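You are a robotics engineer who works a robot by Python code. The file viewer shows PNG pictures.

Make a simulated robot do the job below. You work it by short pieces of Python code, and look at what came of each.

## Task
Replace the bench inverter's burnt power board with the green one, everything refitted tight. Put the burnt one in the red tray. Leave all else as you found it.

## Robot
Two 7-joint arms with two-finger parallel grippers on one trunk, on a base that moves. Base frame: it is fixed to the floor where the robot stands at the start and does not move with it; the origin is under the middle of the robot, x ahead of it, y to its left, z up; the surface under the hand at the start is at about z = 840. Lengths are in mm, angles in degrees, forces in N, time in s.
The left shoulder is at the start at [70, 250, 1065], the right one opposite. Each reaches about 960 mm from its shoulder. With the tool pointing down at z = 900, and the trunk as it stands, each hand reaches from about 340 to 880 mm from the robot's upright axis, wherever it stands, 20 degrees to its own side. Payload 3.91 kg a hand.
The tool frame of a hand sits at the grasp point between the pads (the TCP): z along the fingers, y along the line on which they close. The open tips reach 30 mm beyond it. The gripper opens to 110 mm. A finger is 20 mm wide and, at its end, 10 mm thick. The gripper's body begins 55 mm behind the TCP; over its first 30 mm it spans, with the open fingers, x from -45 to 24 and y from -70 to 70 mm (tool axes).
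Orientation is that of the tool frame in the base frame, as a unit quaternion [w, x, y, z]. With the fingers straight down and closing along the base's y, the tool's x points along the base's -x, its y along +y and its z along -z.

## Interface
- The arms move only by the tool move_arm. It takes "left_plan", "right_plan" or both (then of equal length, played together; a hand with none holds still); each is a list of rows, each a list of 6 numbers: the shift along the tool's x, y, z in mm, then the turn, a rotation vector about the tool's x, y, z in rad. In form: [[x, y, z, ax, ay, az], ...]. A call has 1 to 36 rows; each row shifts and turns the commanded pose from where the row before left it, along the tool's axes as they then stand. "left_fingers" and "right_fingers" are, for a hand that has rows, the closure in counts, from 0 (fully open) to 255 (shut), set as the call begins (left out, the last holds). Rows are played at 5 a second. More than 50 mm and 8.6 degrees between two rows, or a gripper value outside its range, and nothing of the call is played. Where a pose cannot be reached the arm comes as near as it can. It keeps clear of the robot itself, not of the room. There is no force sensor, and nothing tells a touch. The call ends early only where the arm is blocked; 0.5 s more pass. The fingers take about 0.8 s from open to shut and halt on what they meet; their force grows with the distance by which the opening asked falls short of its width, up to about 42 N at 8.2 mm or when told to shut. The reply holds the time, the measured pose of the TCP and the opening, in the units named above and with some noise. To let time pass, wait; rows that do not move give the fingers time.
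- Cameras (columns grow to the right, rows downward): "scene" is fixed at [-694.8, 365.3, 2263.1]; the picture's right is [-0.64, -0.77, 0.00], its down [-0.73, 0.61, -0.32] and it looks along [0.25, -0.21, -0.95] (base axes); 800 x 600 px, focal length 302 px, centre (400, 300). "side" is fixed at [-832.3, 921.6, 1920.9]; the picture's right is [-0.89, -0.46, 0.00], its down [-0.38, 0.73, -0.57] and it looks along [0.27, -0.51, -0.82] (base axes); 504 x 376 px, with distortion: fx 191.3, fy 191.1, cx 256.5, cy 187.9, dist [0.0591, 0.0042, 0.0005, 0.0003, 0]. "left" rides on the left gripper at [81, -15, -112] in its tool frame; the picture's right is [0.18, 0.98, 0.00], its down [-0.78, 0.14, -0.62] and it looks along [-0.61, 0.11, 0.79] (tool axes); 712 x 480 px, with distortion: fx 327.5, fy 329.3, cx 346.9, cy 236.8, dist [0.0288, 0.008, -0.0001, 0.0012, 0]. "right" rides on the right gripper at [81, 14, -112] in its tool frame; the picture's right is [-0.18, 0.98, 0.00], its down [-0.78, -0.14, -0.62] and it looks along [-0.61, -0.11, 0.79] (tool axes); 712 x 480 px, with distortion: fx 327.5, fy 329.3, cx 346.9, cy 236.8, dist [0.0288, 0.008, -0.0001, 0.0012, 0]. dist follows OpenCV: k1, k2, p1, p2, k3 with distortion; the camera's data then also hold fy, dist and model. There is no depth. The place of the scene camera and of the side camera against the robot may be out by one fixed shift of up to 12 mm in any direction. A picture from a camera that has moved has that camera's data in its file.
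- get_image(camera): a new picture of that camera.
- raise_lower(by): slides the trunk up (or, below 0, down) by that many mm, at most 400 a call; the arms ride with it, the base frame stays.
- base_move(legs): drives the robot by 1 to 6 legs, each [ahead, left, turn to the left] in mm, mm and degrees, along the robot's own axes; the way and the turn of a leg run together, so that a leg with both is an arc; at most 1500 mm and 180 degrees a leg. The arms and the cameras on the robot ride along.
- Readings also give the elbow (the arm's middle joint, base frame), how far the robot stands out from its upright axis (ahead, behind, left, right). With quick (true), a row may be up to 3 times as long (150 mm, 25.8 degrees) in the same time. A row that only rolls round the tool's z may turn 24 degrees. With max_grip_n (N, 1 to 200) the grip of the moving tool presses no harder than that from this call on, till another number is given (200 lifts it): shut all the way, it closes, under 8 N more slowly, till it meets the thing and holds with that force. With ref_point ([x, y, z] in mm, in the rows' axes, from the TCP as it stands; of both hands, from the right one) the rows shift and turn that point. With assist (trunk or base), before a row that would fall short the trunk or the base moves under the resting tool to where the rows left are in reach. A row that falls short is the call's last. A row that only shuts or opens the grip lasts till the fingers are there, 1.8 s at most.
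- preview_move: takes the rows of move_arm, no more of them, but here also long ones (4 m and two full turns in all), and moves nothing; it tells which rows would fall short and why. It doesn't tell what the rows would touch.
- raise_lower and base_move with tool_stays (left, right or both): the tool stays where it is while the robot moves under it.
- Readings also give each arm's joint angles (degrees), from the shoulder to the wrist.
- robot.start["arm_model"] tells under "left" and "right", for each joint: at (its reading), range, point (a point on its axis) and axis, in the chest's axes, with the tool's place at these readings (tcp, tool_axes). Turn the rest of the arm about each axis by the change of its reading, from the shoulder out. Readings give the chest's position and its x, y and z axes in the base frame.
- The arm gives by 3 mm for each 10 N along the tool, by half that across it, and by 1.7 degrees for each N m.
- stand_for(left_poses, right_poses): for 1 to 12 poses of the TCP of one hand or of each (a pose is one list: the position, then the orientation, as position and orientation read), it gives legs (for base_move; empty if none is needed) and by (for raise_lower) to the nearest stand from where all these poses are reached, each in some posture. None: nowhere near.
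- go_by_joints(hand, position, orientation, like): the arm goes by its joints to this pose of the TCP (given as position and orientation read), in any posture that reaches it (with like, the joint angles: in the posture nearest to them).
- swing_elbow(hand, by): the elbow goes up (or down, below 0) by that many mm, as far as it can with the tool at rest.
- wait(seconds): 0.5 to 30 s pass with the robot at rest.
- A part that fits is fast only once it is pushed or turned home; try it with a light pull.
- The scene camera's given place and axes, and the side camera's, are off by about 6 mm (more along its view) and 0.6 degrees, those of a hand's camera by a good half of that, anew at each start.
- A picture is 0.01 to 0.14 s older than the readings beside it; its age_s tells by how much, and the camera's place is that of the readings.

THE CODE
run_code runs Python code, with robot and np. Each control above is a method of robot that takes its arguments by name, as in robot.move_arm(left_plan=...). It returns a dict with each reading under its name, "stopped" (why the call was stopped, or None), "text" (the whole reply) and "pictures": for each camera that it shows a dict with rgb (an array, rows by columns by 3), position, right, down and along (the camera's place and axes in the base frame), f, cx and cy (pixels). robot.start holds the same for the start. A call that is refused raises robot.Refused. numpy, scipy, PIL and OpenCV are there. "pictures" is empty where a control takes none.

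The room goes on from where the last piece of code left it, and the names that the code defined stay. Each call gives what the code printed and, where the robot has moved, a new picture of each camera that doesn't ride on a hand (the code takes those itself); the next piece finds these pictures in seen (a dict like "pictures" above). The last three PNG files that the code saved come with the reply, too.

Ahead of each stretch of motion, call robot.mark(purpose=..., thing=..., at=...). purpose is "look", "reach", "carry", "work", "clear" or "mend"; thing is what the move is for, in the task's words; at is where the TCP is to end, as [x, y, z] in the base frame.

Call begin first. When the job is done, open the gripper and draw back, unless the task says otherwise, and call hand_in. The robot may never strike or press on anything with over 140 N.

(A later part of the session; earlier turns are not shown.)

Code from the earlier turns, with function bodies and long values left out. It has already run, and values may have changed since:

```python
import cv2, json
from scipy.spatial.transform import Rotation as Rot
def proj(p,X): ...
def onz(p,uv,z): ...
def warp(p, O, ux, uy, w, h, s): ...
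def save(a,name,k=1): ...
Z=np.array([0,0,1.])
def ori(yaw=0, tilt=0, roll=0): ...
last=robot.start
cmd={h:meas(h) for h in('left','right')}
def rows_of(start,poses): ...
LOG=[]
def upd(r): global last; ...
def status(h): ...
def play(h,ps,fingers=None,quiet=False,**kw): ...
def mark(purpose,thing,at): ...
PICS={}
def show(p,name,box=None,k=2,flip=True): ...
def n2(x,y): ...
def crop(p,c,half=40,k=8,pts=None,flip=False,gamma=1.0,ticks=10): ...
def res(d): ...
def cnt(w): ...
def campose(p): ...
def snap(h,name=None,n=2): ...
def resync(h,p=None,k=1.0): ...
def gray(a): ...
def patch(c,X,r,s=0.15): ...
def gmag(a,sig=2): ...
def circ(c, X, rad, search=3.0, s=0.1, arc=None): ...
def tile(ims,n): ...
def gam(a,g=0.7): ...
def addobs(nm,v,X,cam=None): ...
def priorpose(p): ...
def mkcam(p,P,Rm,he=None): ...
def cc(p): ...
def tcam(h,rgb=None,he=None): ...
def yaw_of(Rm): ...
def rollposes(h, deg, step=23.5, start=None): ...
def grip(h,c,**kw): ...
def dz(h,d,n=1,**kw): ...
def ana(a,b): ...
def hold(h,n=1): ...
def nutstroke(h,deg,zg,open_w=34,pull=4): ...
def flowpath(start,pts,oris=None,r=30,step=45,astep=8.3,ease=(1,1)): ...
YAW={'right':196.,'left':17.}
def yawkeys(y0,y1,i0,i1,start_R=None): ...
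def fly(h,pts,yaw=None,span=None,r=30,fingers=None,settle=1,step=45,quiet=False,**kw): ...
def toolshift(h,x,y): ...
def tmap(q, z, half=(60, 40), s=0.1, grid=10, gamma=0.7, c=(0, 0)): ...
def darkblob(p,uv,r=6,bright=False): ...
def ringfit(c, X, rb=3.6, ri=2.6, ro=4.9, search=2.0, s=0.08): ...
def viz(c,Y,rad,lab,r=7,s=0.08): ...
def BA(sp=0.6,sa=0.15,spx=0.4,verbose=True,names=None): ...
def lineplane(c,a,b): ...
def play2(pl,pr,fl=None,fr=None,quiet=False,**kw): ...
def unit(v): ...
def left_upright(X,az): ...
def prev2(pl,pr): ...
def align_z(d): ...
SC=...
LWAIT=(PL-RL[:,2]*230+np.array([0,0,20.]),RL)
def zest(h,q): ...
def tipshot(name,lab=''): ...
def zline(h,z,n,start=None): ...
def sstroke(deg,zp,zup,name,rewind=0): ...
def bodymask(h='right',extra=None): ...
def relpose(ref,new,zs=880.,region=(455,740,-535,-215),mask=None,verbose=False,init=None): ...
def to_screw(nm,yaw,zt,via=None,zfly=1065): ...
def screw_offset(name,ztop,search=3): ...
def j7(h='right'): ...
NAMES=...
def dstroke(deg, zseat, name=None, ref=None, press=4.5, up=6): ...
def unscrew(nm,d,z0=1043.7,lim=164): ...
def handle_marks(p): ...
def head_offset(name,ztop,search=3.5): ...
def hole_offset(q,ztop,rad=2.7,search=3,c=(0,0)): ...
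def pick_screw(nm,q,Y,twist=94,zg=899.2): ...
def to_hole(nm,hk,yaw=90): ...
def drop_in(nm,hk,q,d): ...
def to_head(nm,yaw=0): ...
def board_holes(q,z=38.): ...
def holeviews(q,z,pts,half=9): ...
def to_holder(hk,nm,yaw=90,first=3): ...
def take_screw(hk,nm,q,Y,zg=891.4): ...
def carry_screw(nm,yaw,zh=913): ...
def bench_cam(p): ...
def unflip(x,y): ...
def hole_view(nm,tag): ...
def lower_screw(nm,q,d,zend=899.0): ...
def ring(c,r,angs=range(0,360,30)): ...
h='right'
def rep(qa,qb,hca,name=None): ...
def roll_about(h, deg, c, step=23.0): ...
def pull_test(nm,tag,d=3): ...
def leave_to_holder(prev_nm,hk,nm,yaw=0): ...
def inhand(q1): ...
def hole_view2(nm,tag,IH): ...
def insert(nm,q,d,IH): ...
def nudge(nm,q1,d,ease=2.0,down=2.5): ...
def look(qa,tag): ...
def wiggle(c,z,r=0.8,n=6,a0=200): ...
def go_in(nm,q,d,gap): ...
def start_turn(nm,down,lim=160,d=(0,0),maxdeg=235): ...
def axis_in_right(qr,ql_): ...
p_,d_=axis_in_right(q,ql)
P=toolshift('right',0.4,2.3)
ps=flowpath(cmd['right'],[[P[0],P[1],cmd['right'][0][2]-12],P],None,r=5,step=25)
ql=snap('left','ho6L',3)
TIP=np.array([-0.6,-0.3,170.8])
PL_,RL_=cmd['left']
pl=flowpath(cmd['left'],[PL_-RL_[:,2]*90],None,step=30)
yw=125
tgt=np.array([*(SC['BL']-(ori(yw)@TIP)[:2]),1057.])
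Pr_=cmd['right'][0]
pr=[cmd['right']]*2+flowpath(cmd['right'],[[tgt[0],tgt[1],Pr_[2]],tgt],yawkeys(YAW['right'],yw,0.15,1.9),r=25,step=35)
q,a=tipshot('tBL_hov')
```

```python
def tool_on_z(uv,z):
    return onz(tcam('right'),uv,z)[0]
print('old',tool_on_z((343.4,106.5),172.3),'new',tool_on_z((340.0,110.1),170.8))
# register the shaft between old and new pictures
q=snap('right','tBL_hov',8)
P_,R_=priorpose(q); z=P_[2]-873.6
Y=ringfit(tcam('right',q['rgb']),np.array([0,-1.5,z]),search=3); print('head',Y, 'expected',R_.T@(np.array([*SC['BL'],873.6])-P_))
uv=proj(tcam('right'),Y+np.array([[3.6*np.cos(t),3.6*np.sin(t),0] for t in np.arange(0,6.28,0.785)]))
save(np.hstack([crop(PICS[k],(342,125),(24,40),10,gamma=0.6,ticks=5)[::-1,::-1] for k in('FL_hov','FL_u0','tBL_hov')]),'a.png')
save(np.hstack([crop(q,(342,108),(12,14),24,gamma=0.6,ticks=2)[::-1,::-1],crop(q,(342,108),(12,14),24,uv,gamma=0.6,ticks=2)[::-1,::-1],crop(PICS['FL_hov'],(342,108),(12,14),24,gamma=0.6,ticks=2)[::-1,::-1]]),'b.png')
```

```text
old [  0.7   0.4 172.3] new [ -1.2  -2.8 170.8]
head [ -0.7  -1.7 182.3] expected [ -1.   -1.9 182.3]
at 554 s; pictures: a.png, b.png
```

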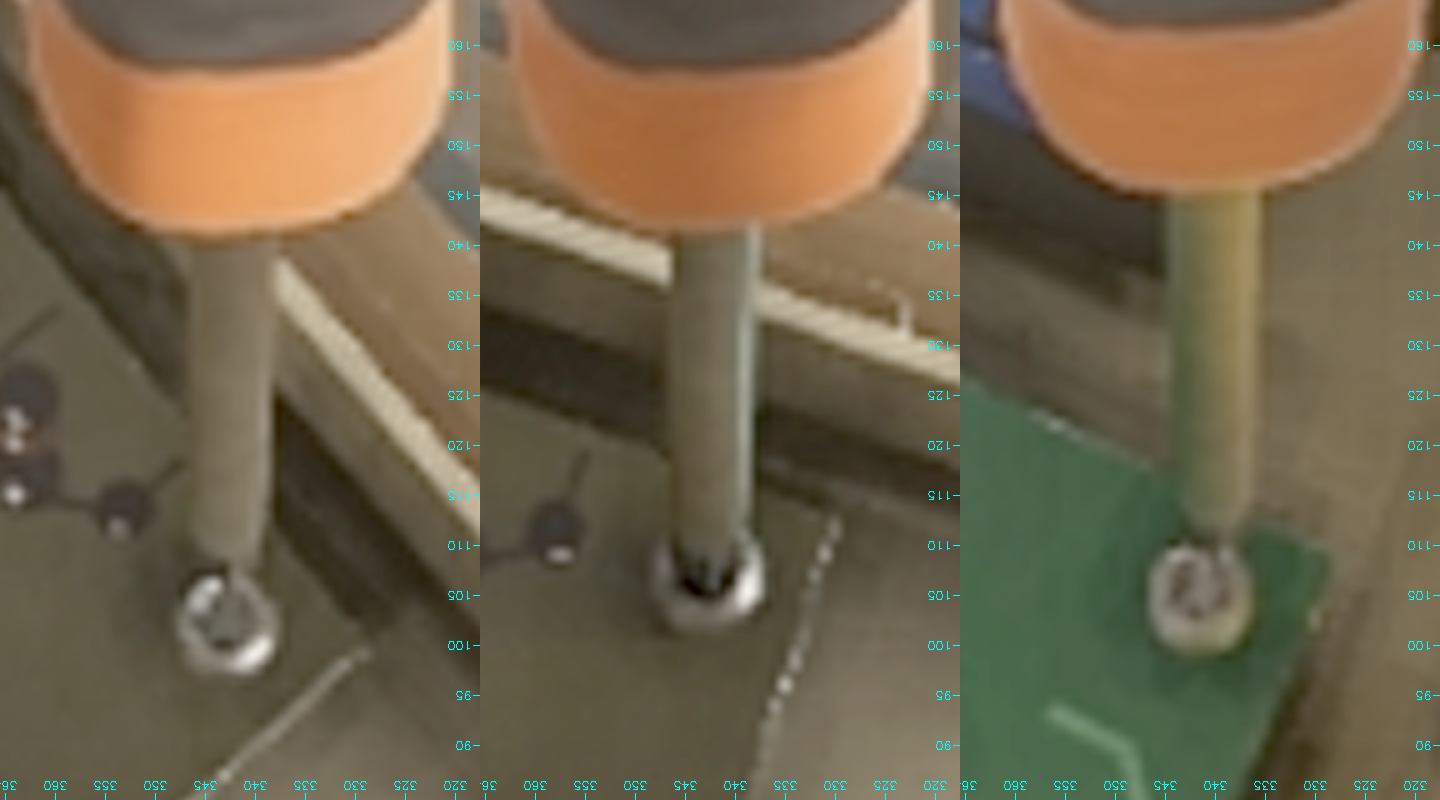

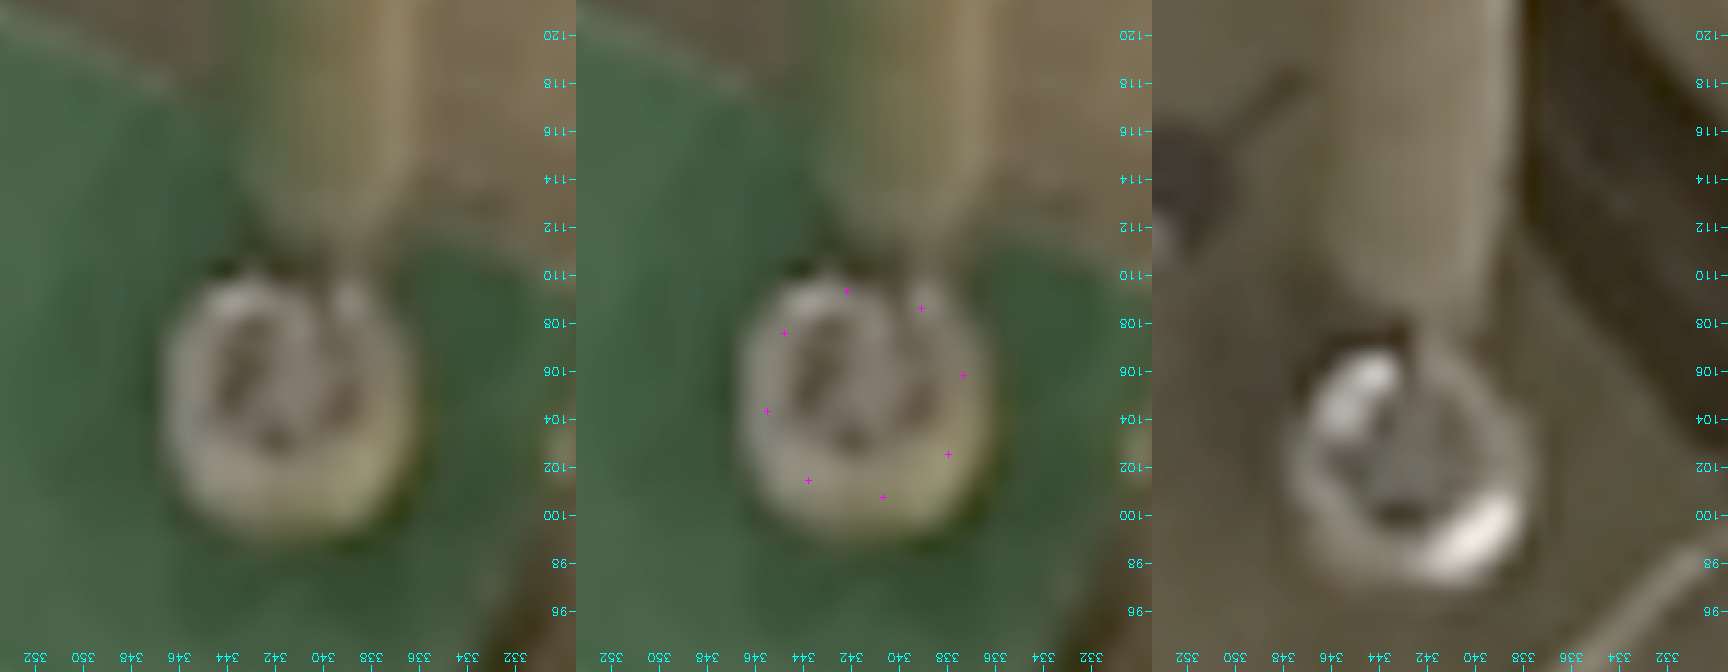

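```python
TIP=np.array([-1.3,-2.8,170.8])
def cref(): return np.array([TIP[0],TIP[1],0.])
def refpose(): P,Rm=cmd['right']; return (P+Rm@cref(),Rm)
def playref(ps,quiet=True):
    c=cref()
    for i in range(0,len(ps),36):
        ch=ps[i:i+36]; r=upd(robot.move_arm(right_plan=rows_of(refpose(),ch),ref_point=[float(x) for x in c])); LOG.append(r['text'])
        cmd['right']=(ch[-1][0]-ch[-1][1]@c,ch[-1][1])
        if r.get('stopped'): print(r['text']); status('right'); raise RuntimeError('stopped')
    if not quiet: status('right')
def lag_of(q): return (yaw_of(priorpose(q)[1])-yaw_of(cmd['right'][1])+180)%360-180
def first_stroke(nm,q,Y,lim=160,press=4.5):
    h='right'; resync(h,q,0.8); P,Rm=refpose(); d=Y[:2]-TIP[:2]; P=P+Rm@np.array([d[0],d[1],0]); zs=P[2]-(Y[2]-TIP[2])
    mark('work',NAMES[nm],[*SC[nm],zs])
    ps=[(np.array([P[0],P[1],zs+6.5]),Rm)]*2; ps+=zline(h,zs-press,2,ps[-1]); ps+=[ps[-1]]
    deg=lim-j7(); r1=rollposes(h,-72,12,start=ps[-1]); r2=rollposes(h,-(deg-72),start=r1[-1])
    playref(ps+r1+r2+[r2[-1]]); YAW[h]-=deg
    ref=snap(h,nm+'_d0',3); print('stroke 0',round(deg),'z',round(priorpose(ref)[0][2],1),'zs',round(zs,1),'lag %.2f'%lag_of(ref),'j7',j7())
    return zs,ref
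zs,ref=first_stroke('BL',q,Y)
save(np.hstack([crop(PICS[k],(342,108),(12,14),24,gamma=0.6,ticks=2)[::-1,::-1] for k in('BL_d0','FL_u0')]),'a.png')
```

```text
stroke 0 243 z 1043.3 zs 1044.6 lag 0.15 j7 159.6
at 558 s; pictures: scene, side, a.png
```

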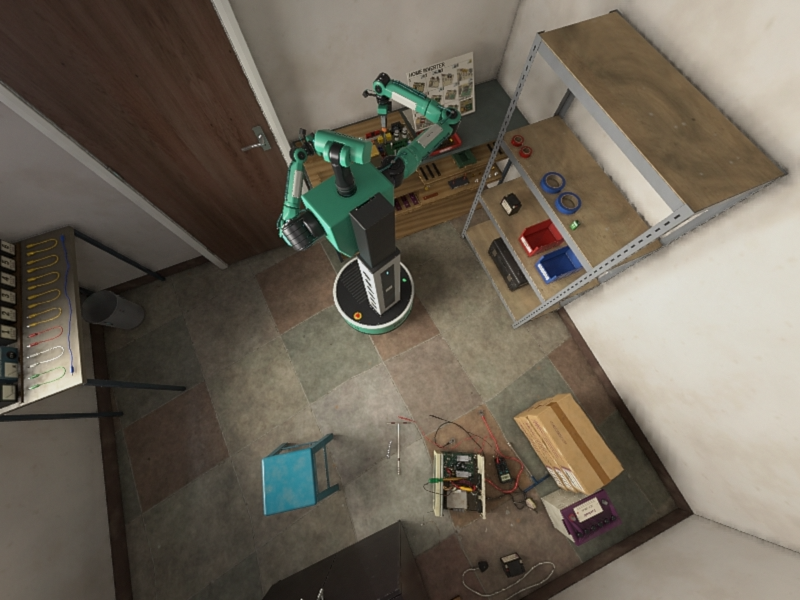

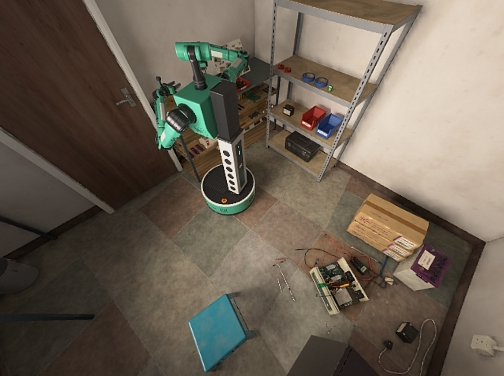

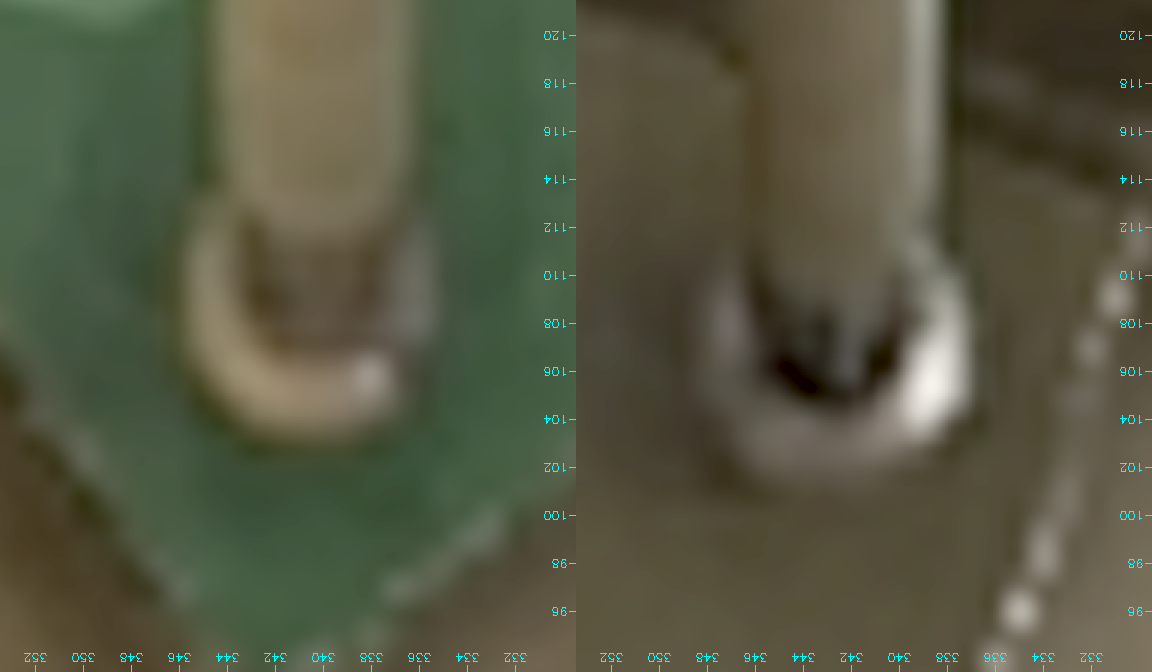

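```python
def rewind_seat(zseat,back=270,press=4.5,up=6):
    h='right'; rp=refpose()
    ps=zline(h,zseat+up,2,rp); ps+=rollposes(h,back,start=ps[-1]); playref(ps+[ps[-1]]); YAW[h]+=back
    ps=zline(h,zseat-press,2,refpose()); return ps+[ps[-1]]
def tstroke(nm,k,zseat,ref,deg=270,back=270):
    h='right'; ps=rewind_seat(zseat,back); ps+=rollposes(h,-deg,start=ps[-1]); playref(ps+[ps[-1]]); YAW[h]-=deg
    q=snap(h,nm+'_d%d'%k,3); sink=None
    if abs(deg-back)<1:
        P,Rm=relpose(ref,q,zs=870); sink=priorpose(ref)[0][2]-P[2]
    print(nm,k,'sunk',None if sink is None else round(sink,2),'z',round(priorpose(q)[0][2],1),'lag %.2f'%lag_of(q),'j7',j7(),'w',last['right_gripper_width']); return sink,lag_of(q)
zs=1043.7
for k in (1,2,3):
    s_,l_=tstroke('BL',k,zs-0.6*(k-0.5),ref)
    if s_<0.6*k-0.35 or l_>0.55: break
save(np.hstack([crop(PICS['BL_d%d'%i],(341,109),(10,12),20,gamma=0.6,ticks=2)[::-1,::-1] for i in range(k+1)]),'a.png')
```

```text
BL 1 sunk 0.75 z 1043.1 lag 0.17 j7 159.6 w 29.4
BL 2 sunk 1.36 z 1042.7 lag 0.10 j7 159.6 w 29.4
BL 3 sunk 1.73 z 1042.5 lag 0.21 j7 159.5 w 29.3
at 578 s; pictures: scene, side, a.png
```

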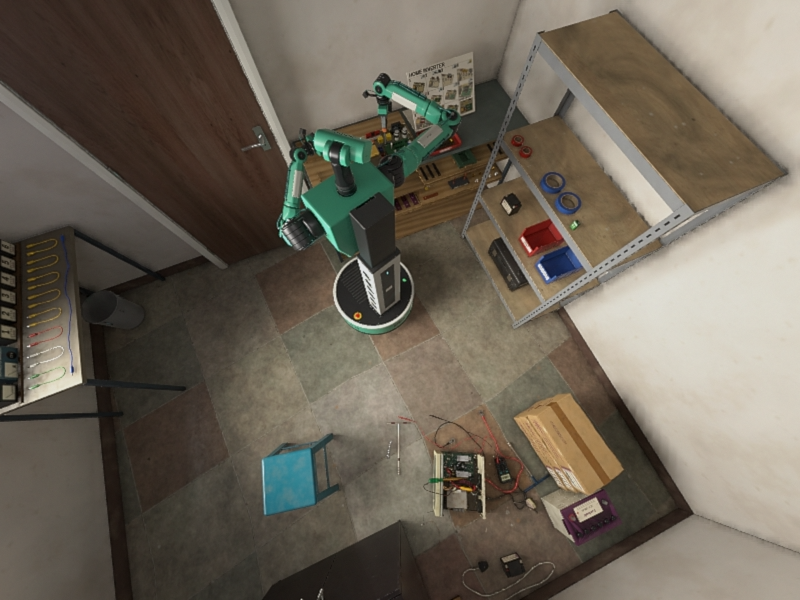

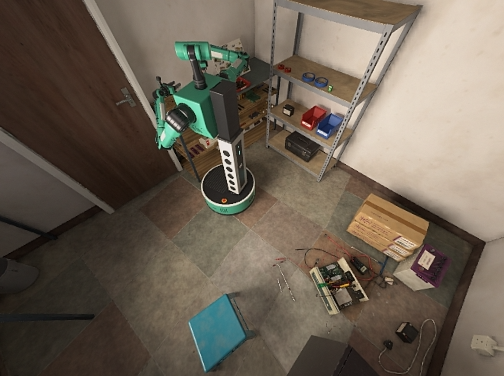

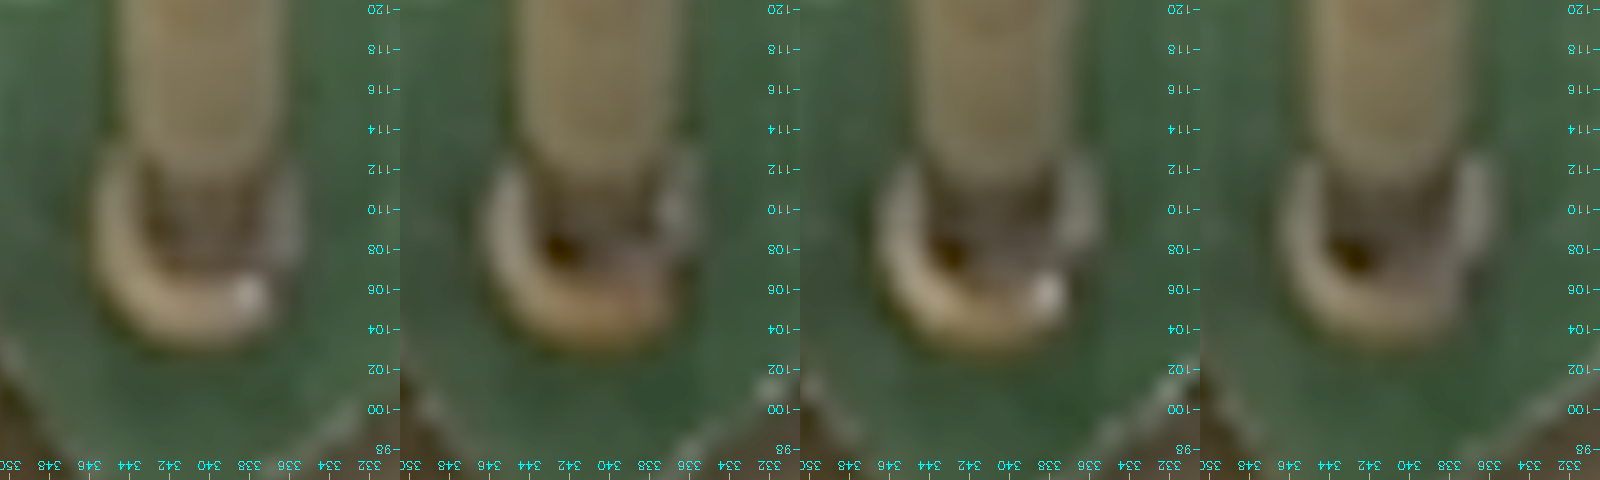

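```python
def lag_now(n=3):
    ls=[lag_of(snap('right',None,1)) for _ in range(n)]; return float(np.mean(ls)),ls
def creep(nm,step=22.5,thr=0.5,lim=161,base=0.1,tag=''):
    h='right'; out=[]
    while j7()+step<lim+1.5:
        ps=rollposes(h,-step,start=refpose()); playref(ps); YAW[h]-=step
        l,ls=lag_now(); q=snap(h,nm+'_c',2); z=priorpose(q)[0][2]
        print('j7',j7(),'lag %.2f'%l,np.round(ls,2),'z %.1f'%z,'w',last['right_gripper_width']); out.append((j7(),l))
        if l>thr or last['right_gripper_width']>29.9: return True
    return False
ps=rewind_seat(1041.9); ps+=rollposes(h,-90,start=ps[-1]); playref(ps); YAW[h]-=90
print(lag_now(),j7())
print(creep('BL'))
save(crop(PICS['BL_c'],(341,109),(14,16),20,gamma=0.6,ticks=2)[::-1,::-1].copy(),'a.png')
```

```text
(0.004762772838110625, [np.float64(0.00433455873402977), np.float64(0.004764468753023721), np.float64(0.0051892910272783865)]) -19.8
j7 2.7 lag 0.09 [0.1 0.1 0.1] z 1042.4 w 29.3
j7 25.3 lag 0.20 [0.2 0.2 0.2] z 1042.3 w 29.3
j7 48.3 lag -0.10 [-0.1 -0.1 -0.1] z 1041.9 w 29.3
j7 70.7 lag -0.13 [-0.1 -0.1 -0.1] z 1042.5 w 29.3
j7 92.5 lag 0.26 [0.3 0.3 0.3] z 1042.0 w 29.3
j7 115.0 lag 0.18 [0.2 0.2 0.2] z 1040.9 w 29.3
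j7 137.5 lag -0.11 [-0.1 -0.1 -0.1] z 1041.5 w 29.3
j7 159.6 lag 0.09 [0.1 0.1 0.1] z 1041.4 w 29.3
False
at 588 s; pictures: scene, side, a.png
```

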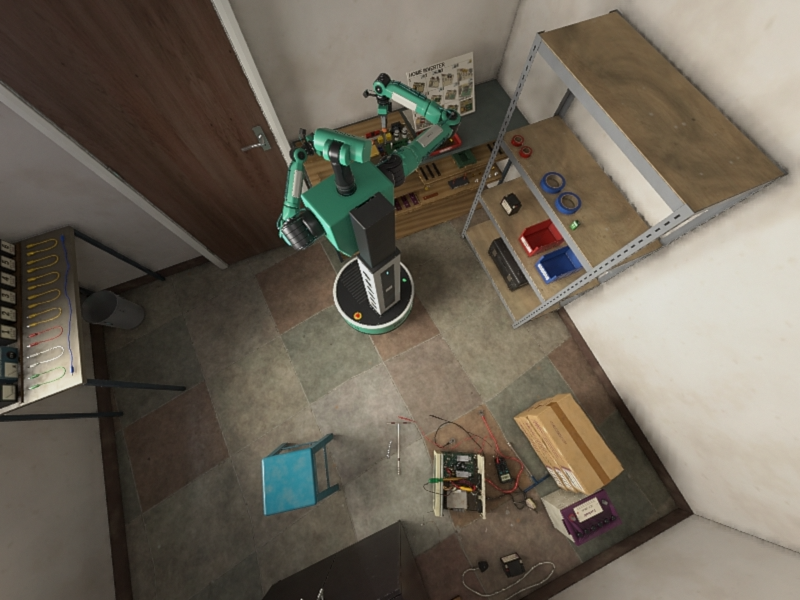

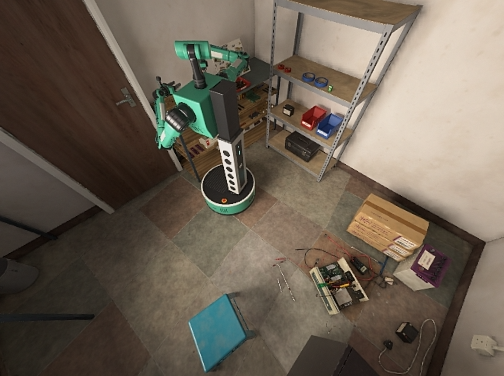

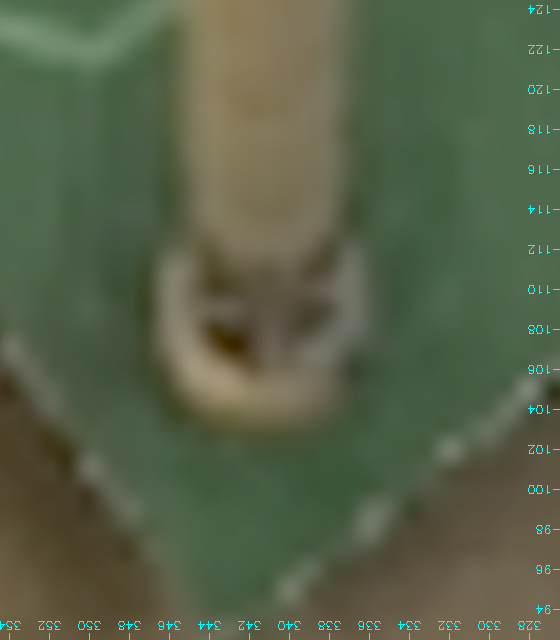

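```python
q=snap(h,'BL_d4',5); ref=PICS['BL_d0']; P0,R0_=priorpose(ref)
for k in range(1,5):
    P,Rm=relpose(ref,PICS['BL_d%d'%k],zs=870); print(k,'sunk %.2f'%(P0[2]-P[2]),'yaw rel %.2f'%((yaw_of(Rm)-yaw_of(R0_)+180)%360-180),'tip',np.round(P+Rm@TIP-P0-R0_@TIP,2))
for nm in ['BR','FR','FL']:
    r_=PICS[nm+'_u0']; P0,R0_=priorpose(r_); s='%s z0 %.1f:'%(nm,P0[2])
    for k in range(1,6):
        if nm+'_u%d'%k in PICS: P,Rm=relpose(r_,PICS[nm+'_u%d'%k],zs=870); s+=' %.2f (%.1f)'%(P[2]-P0[2],priorpose(PICS[nm+'_u%d'%k])[0][2])
    print(s)
```

```text
1 sunk 0.75 yaw rel 0.02 tip [-0.3  0.1 -0.7]
2 sunk 1.36 yaw rel -0.31 tip [-0.6 -0.  -1.3]
3 sunk 1.73 yaw rel 0.46 tip [-0.5  0.1 -1.7]
4 sunk 2.76 yaw rel -0.79 tip [-0.7  0.1 -2.7]
BR z0 1043.8: 0.60 (1044.8) 0.99 (1044.9) 1.59 (1045.3) 2.38 (1045.7) 2.27 (1046.5)
FR z0 1044.3: 0.55 (1044.0) 1.25 (1045.2) 1.66 (1045.4) 2.10 (1047.0)
FL z0 1043.4: 0.64 (1044.8) 1.35 (1045.7) 1.80 (1045.5) 2.57 (1046.5)
at 588 s; pictures: none, as the robot has not moved
```

```python
q=snap(h,'BL_d4',12)
save(np.hstack([crop(PICS['BL_d%d'%i],(341,109),(9,11),20,gamma=0.8,ticks=2)[::-1,::-1] for i in range(5)]),'a.png')
show(q,'b.png',k=2)
for k in range(1,5):
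    P,Rm=relpose(ref,PICS['BL_d%d'%k],zs=870,verbose=True); P0,R0_=priorpose(ref); print(k,'sunk %.2f'%(P0[2]-P[2]),np.round(np.degrees(Rot.from_matrix(Rm@R0_.T).as_rotvec()),2))
```

```text
179 pts, median res 0.11
1 sunk 0.75 [0.  0.1 0. ]
179 pts, median res 0.14
2 sunk 1.36 [ 0.1  0.2 -0.3]
179 pts, median res 0.16
3 sunk 1.73 [ 0.2 -0.   0.5]
179 pts, median res 0.17
4 sunk 2.75 [ 0.2  0.4 -0.8]
at 588 s; pictures: a.png, b.png
```

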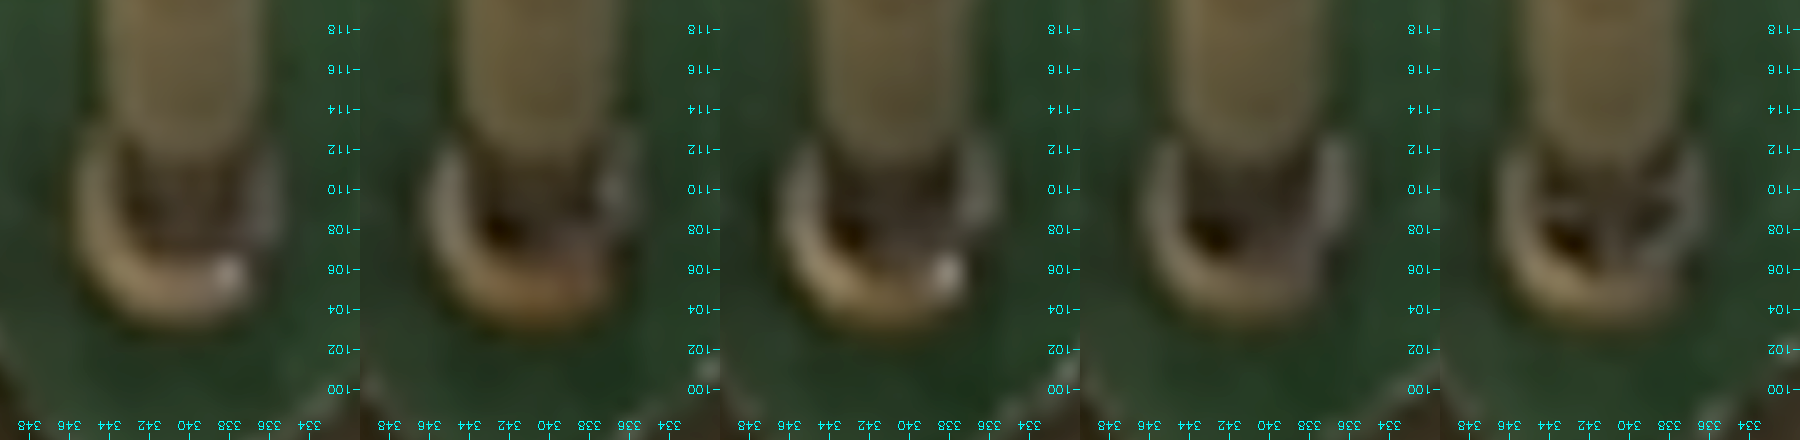

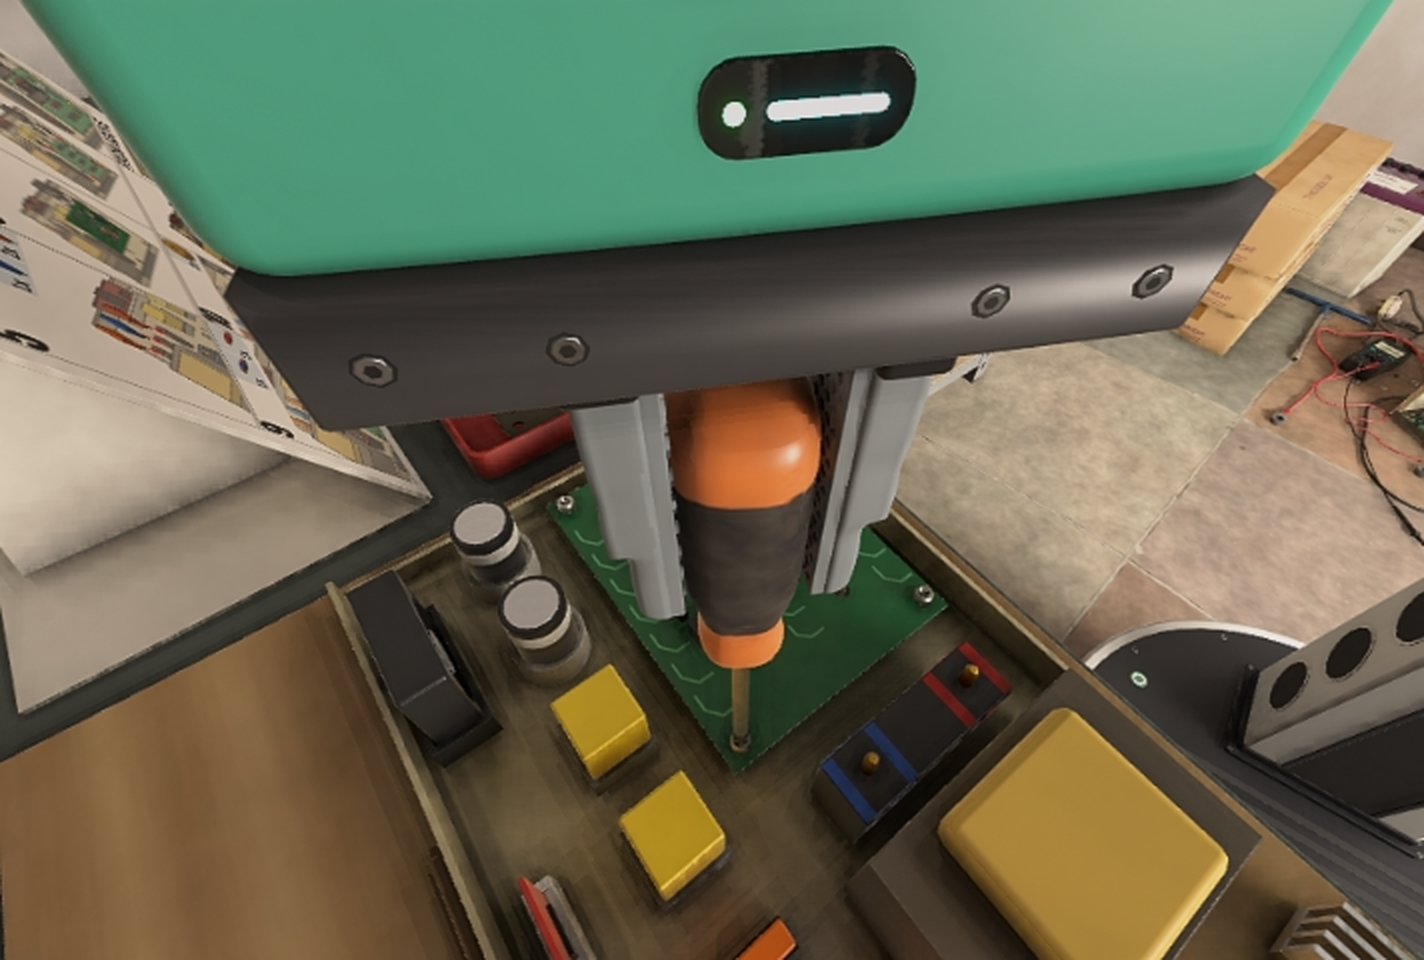

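```python
for k in ['s0','s1','s2','s3','s4','s5','s6','s7d','s7','s8d','s8','s9d','s9','s10d','s10','s11d','s11','s12','s13']:
    p=PICS[k]; P_,R_=priorpose(p); print(k,'t',p['t'],'z %.1f'%P_[2],'cmdz %.1f'%p['cmd'][0][2],'yaw %.1f'%yaw_of(p['cmd'][1]),'lag %.2f'%((yaw_of(R_)-yaw_of(p['cmd'][1])+180)%360-180),'w',p['w'])
save(tile([crop(PICS[k],(343,106),(9,10),14,gamma=0.7,ticks=0)[::-1,::-1].copy() for k in ['s0','s1','s2','s3','s4','s5','s6','s7d','s7','s8d','s8','s9d','s9','s10d','s10','s11d','s11','s12']],6),'a.png')
A_=PICS['BL_d0']['rgb'].astype(float); B_=PICS['BL_d4']['rgb'].astype(float)
save(np.hstack([crop(PICS[k],(342,185),(40,60),7,gamma=0.7,ticks=10)[::-1,::-1] for k in('BL_d0','BL_d3','BL_d4')]),'b.png')
```

```text
s0 t 155.2 z 1055.2 cmdz 1055.5 yaw -112.0 lag -0.22 w 29.2
s1 t 156.3 z 1044.5 cmdz 1039.0 yaw -112.1 lag 0.03 w 29.2
s2 t 157.5 z 1043.1 cmdz 1039.0 yaw -82.1 lag -0.46 w 29.2
s3 t 158.6 z 1042.9 cmdz 1039.0 yaw -42.1 lag -0.02 w 29.2
s4 t 161.3 z 1044.5 cmdz 1039.0 yaw -162.1 lag 0.05 w 29.2
s5 t 162.3 z 1052.6 cmdz 1052.0 yaw -162.1 lag 0.19 w 29.2
s6 t 165.3 z 1052.7 cmdz 1052.0 yaw -72.1 lag 0.03 w 29.2
s7d t 168.7 z 1044.1 cmdz 1039.8 yaw -162.1 lag -0.20 w 29.2
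s7 t 169.5 z 1053.8 cmdz 1052.5 yaw -162.1 lag -0.16 w 29.2
s8d t 175.5 z 1044.7 cmdz 1040.3 yaw -162.1 lag -0.26 w 29.2
s8 t 176.3 z 1053.8 cmdz 1053.0 yaw -162.1 lag -0.17 w 29.2
s9d t 182.4 z 1045.0 cmdz 1040.8 yaw -162.1 lag -0.20 w 29.2
s9 t 183.3 z 1053.2 cmdz 1053.3 yaw -162.1 lag -0.02 w 29.2
s10d t 189.5 z 1046.9 cmdz 1041.3 yaw -162.1 lag -0.06 w 29.2
s10 t 190.2 z 1055.3 cmdz 1053.8 yaw -162.1 lag 0.09 w 29.2
s11d t 196.2 z 1047.5 cmdz 1041.8 yaw -162.1 lag -0.24 w 29.2
s11 t 197.0 z 1054.7 cmdz 1054.3 yaw -162.1 lag -0.09 w 29.2
s12 t 198.2 z 1047.4 cmdz 1045.5 yaw -162.1 lag -0.09 w 29.2
s13 t 200.5 z 1059.4 cmdz 1060.0 yaw -162.1 lag -0.08 w 29.2
at 588 s; pictures: a.png, b.png
```

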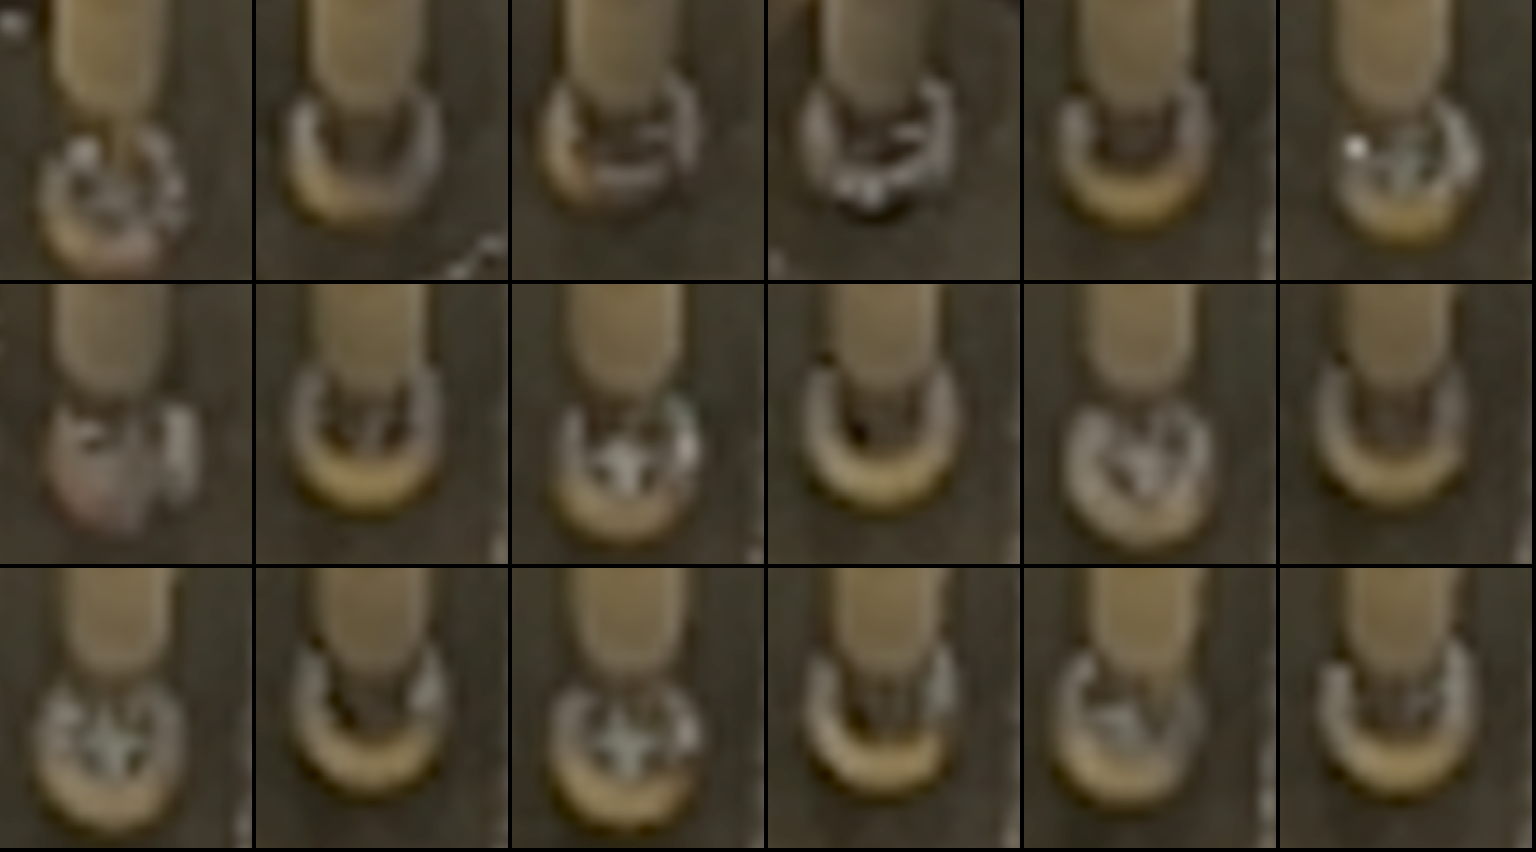

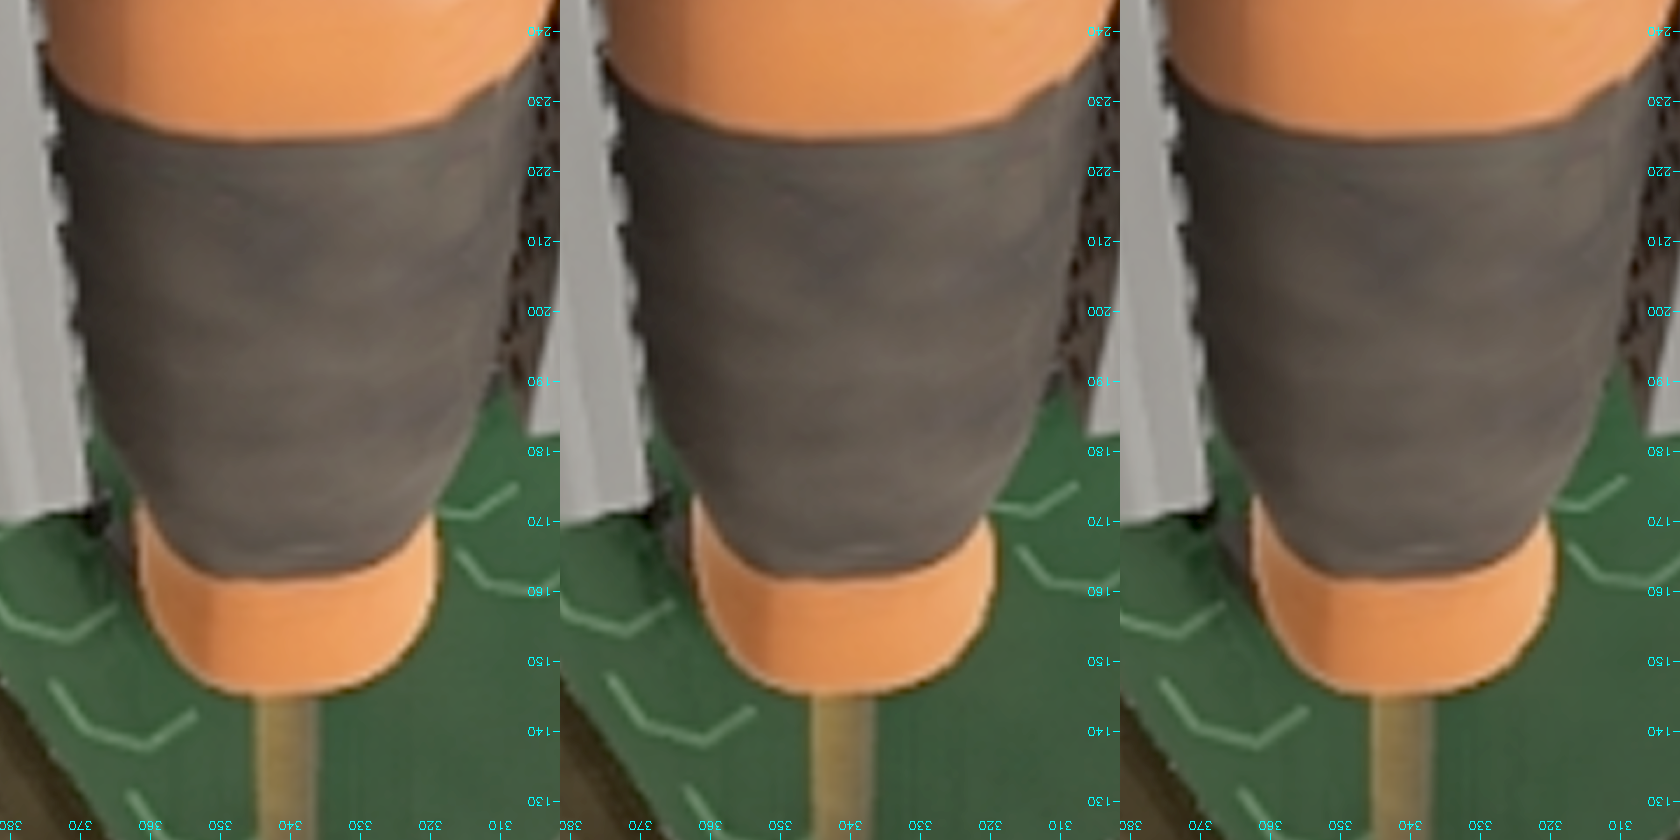

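```python
ql=snap('left','L_BL4',6); show(ql,'a.png',k=2)
cl=cc(ql); P_,R_=priorpose(PICS['BL_d4'])
for zt in(-30,0,54,65,170.8): print(zt,proj(cl,[P_+R_@np.array([-1,-1.5,zt])]))
print(proj(cl,[[*SC[n],872] for n in SC]),cl['position'])
```

```text
-30 [[417.8  60.6]]
0 [[409.7  88.5]]
54 [[397.  131.9]]
65 [[394.7 139.8]]
170.8 [[375.9 204.4]]
[[376.  203.7]
 [398.9 163.1]
 [457.1 183.2]
 [446.6 229.9]] [ 535.2   64.3 1155.4]
at 588 s; pictures: a.png
```

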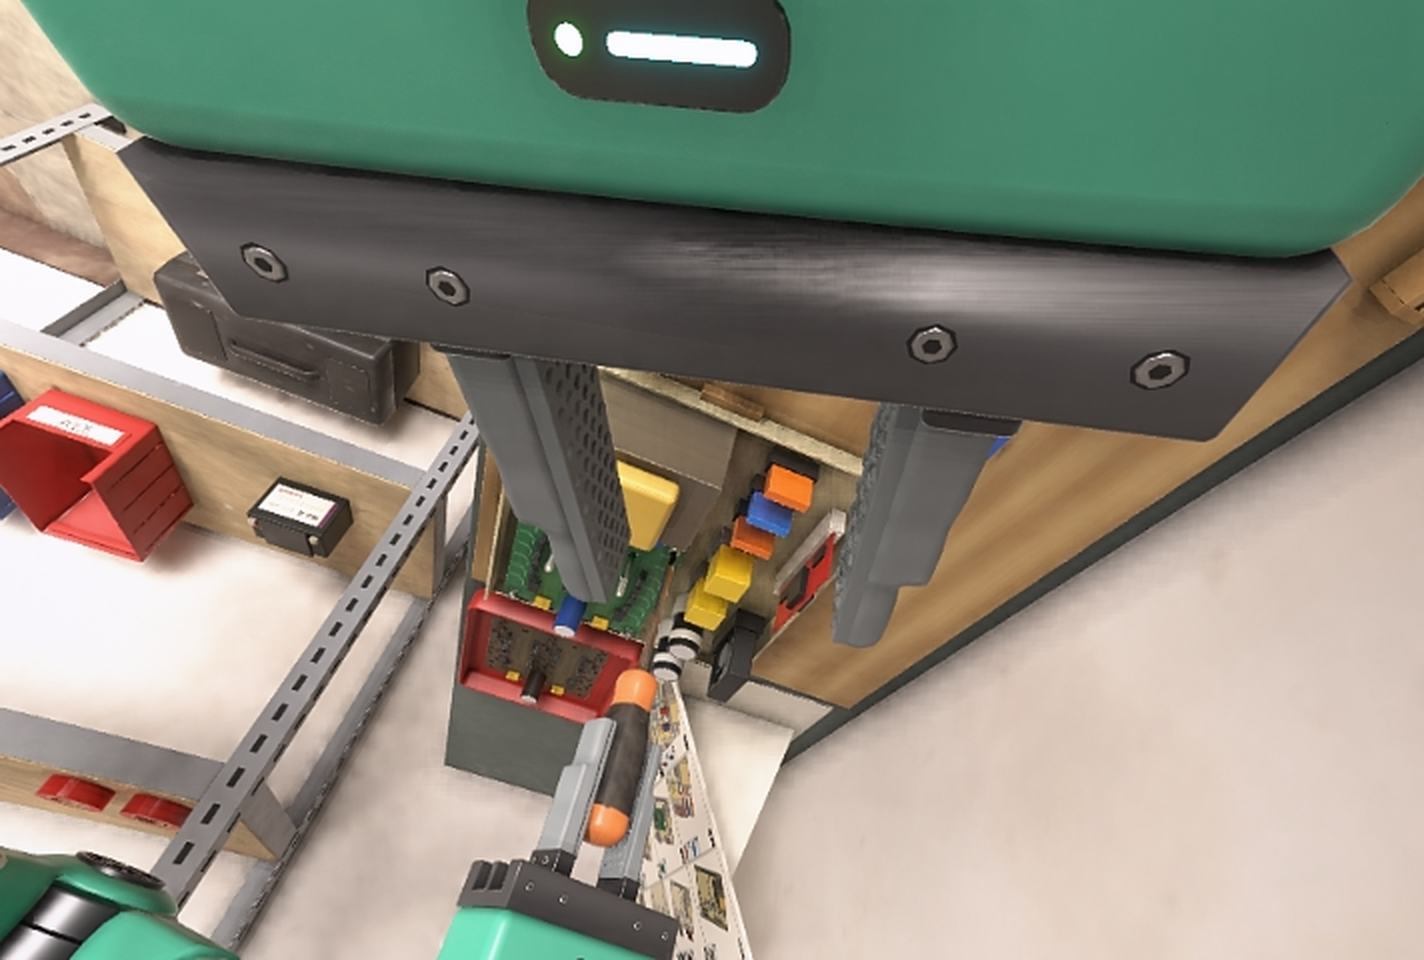

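```python
ps=zline(h,1051.5,2,refpose()); playref(ps+[ps[-1]]*2)
q=snap(h,'BL_l4',12)
def headzoom(k,c,half=8,kk=24,g=0.8):
    p=PICS[k]; a=crop(p,c,(half,half),kk,gamma=1,ticks=0)[::-1,::-1].astype(np.float32); gy=a.mean(2); lo,hi=np.percentile(gy,2),np.percentile(gy,99.5)
    a=(255*np.clip((a-lo)/(hi-lo),0,1)**g).astype(np.uint8).copy(); cv2.putText(a,k,(4,16),0,0.6,(255,255,0),1); return a
save(tile([headzoom('BL_l4',(341,106)),headzoom('tBL_hov',(341,105))]+[headzoom(k,(343,103)) for k in('s0','s5','s7','s8','s9','s10')],4),'a.png')
```

```text
at 589 s; pictures: scene, side, a.png
```

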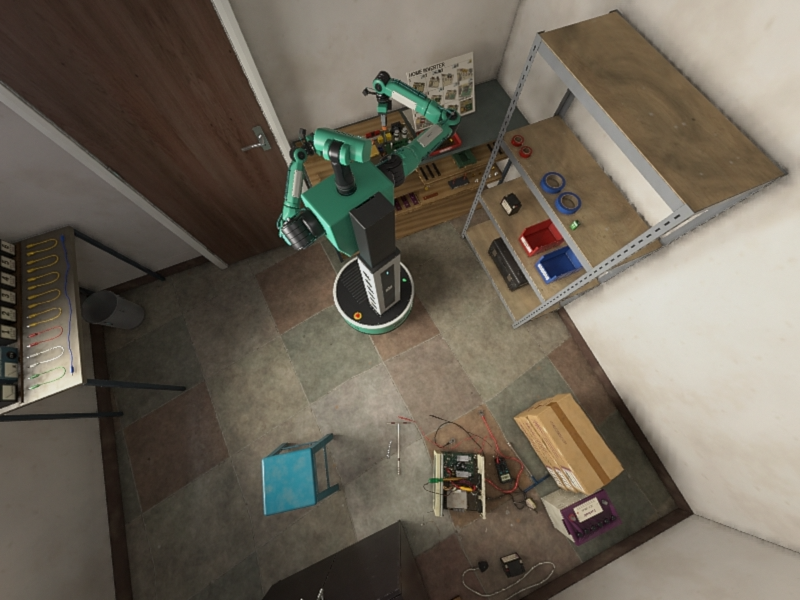

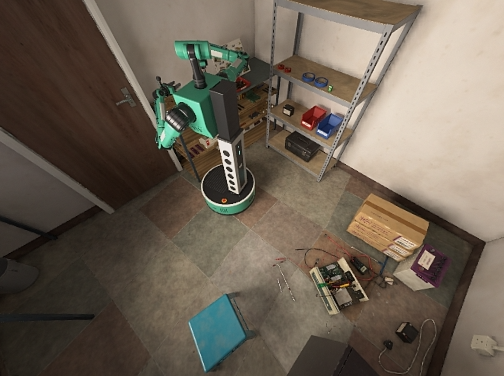

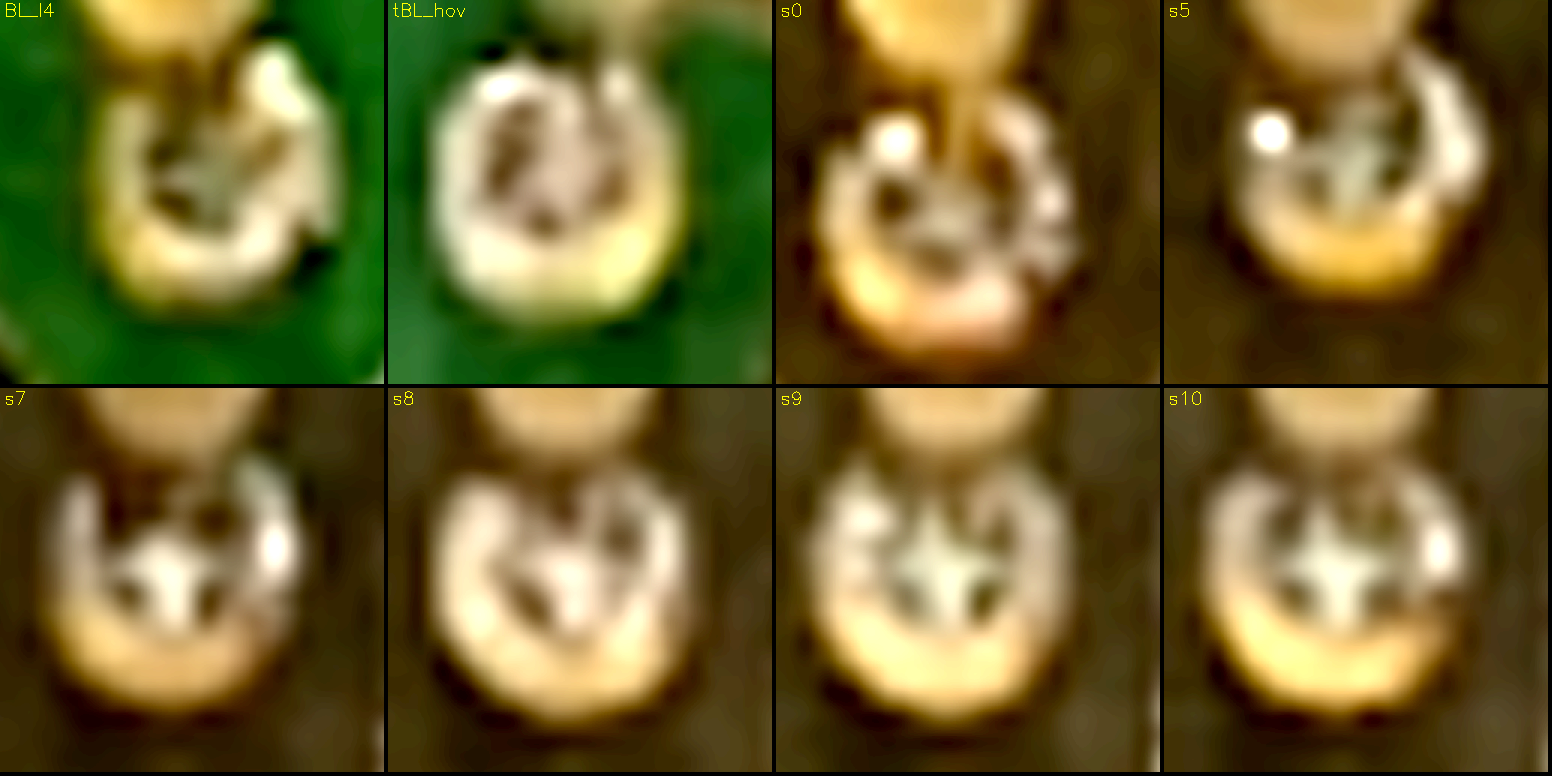

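```python
def collar_z(ql,nm,zc=989.):
    # height of the orange collar's centroid as the resting left camera sees it, on the vertical plane through the screw
    cl=LCAM; cl=dict(cl); cl['rgb']=ql['rgb']; X=np.array([*SC[nm],zc]); v=X-np.array(cl['position']); v[2]=0; v=unit(v); side=np.cross(v,Z)
    s=0.2; w=250; hh=300
    a=warp(cl,X-side*w*s/2+Z*hh*s/2,side,-Z,w,hh,s).astype(np.float32)
    m=np.clip(((a[...,0]-a[...,2])-45)/40,0,1)*np.clip((a[...,1]-0.42*a[...,0])/12,0,1)*np.clip((0.78*a[...,0]-a[...,1])/12,0,1)
    lab,n=label(m>0.3); i=np.argmax([0]+[m[lab==j].sum() for j in range(1,n+1)]); mm=m*cv2.dilate((lab==i).astype(np.uint8),np.ones((7,7)))
    yy,xx=np.mgrid[:hh,:w]; cx=(mm*xx).sum()/mm.sum()
    # upper boundary (orange -> black) over the middle columns
    cols=slice(int(cx)-30,int(cx)+31); prof=(a[...,0]-a[...,2])[:,cols].mean(1); cy=(mm*yy).sum()/mm.sum()
    seg=prof[int(cy)-80:int(cy)]; lo,hi=seg[:15].mean(),seg[-25:].mean(); top=int(cy)-80+np.clip((hi-seg)/(hi-lo),0,1).sum()
    vis=a.astype(np.uint8).copy(); cv2.line(vis,(0,int(top)),(40,int(top)),(0,255,255),1); cv2.drawMarker(vis,(int(cx),int(cy)),(0,255,255),0,8,1)
    return zc+(hh/2-top)*s, zc+(hh/2-cy)*s, (cx-w/2)*s, vis
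from scipy.ndimage import label
LCAM=cc(PICS['L_BL4'])
r0=collar_z(PICS['L_BL4'],'BL'); print('seated before',np.round(r0[:3],2))
ql=snap('left',None,6); r1=collar_z(ql,'BL'); print('lifted',np.round(r1[:3],2),priorpose(PICS['BL_l4'])[0][2])
save(np.hstack([r0[3],r1[3]]),'a.png',2)
```

```text
seated before [992.7 982.2  -3.1]
lifted [1004.   994.9   -0.9] 1052.9492588463293
at 589 s; pictures: a.png
```

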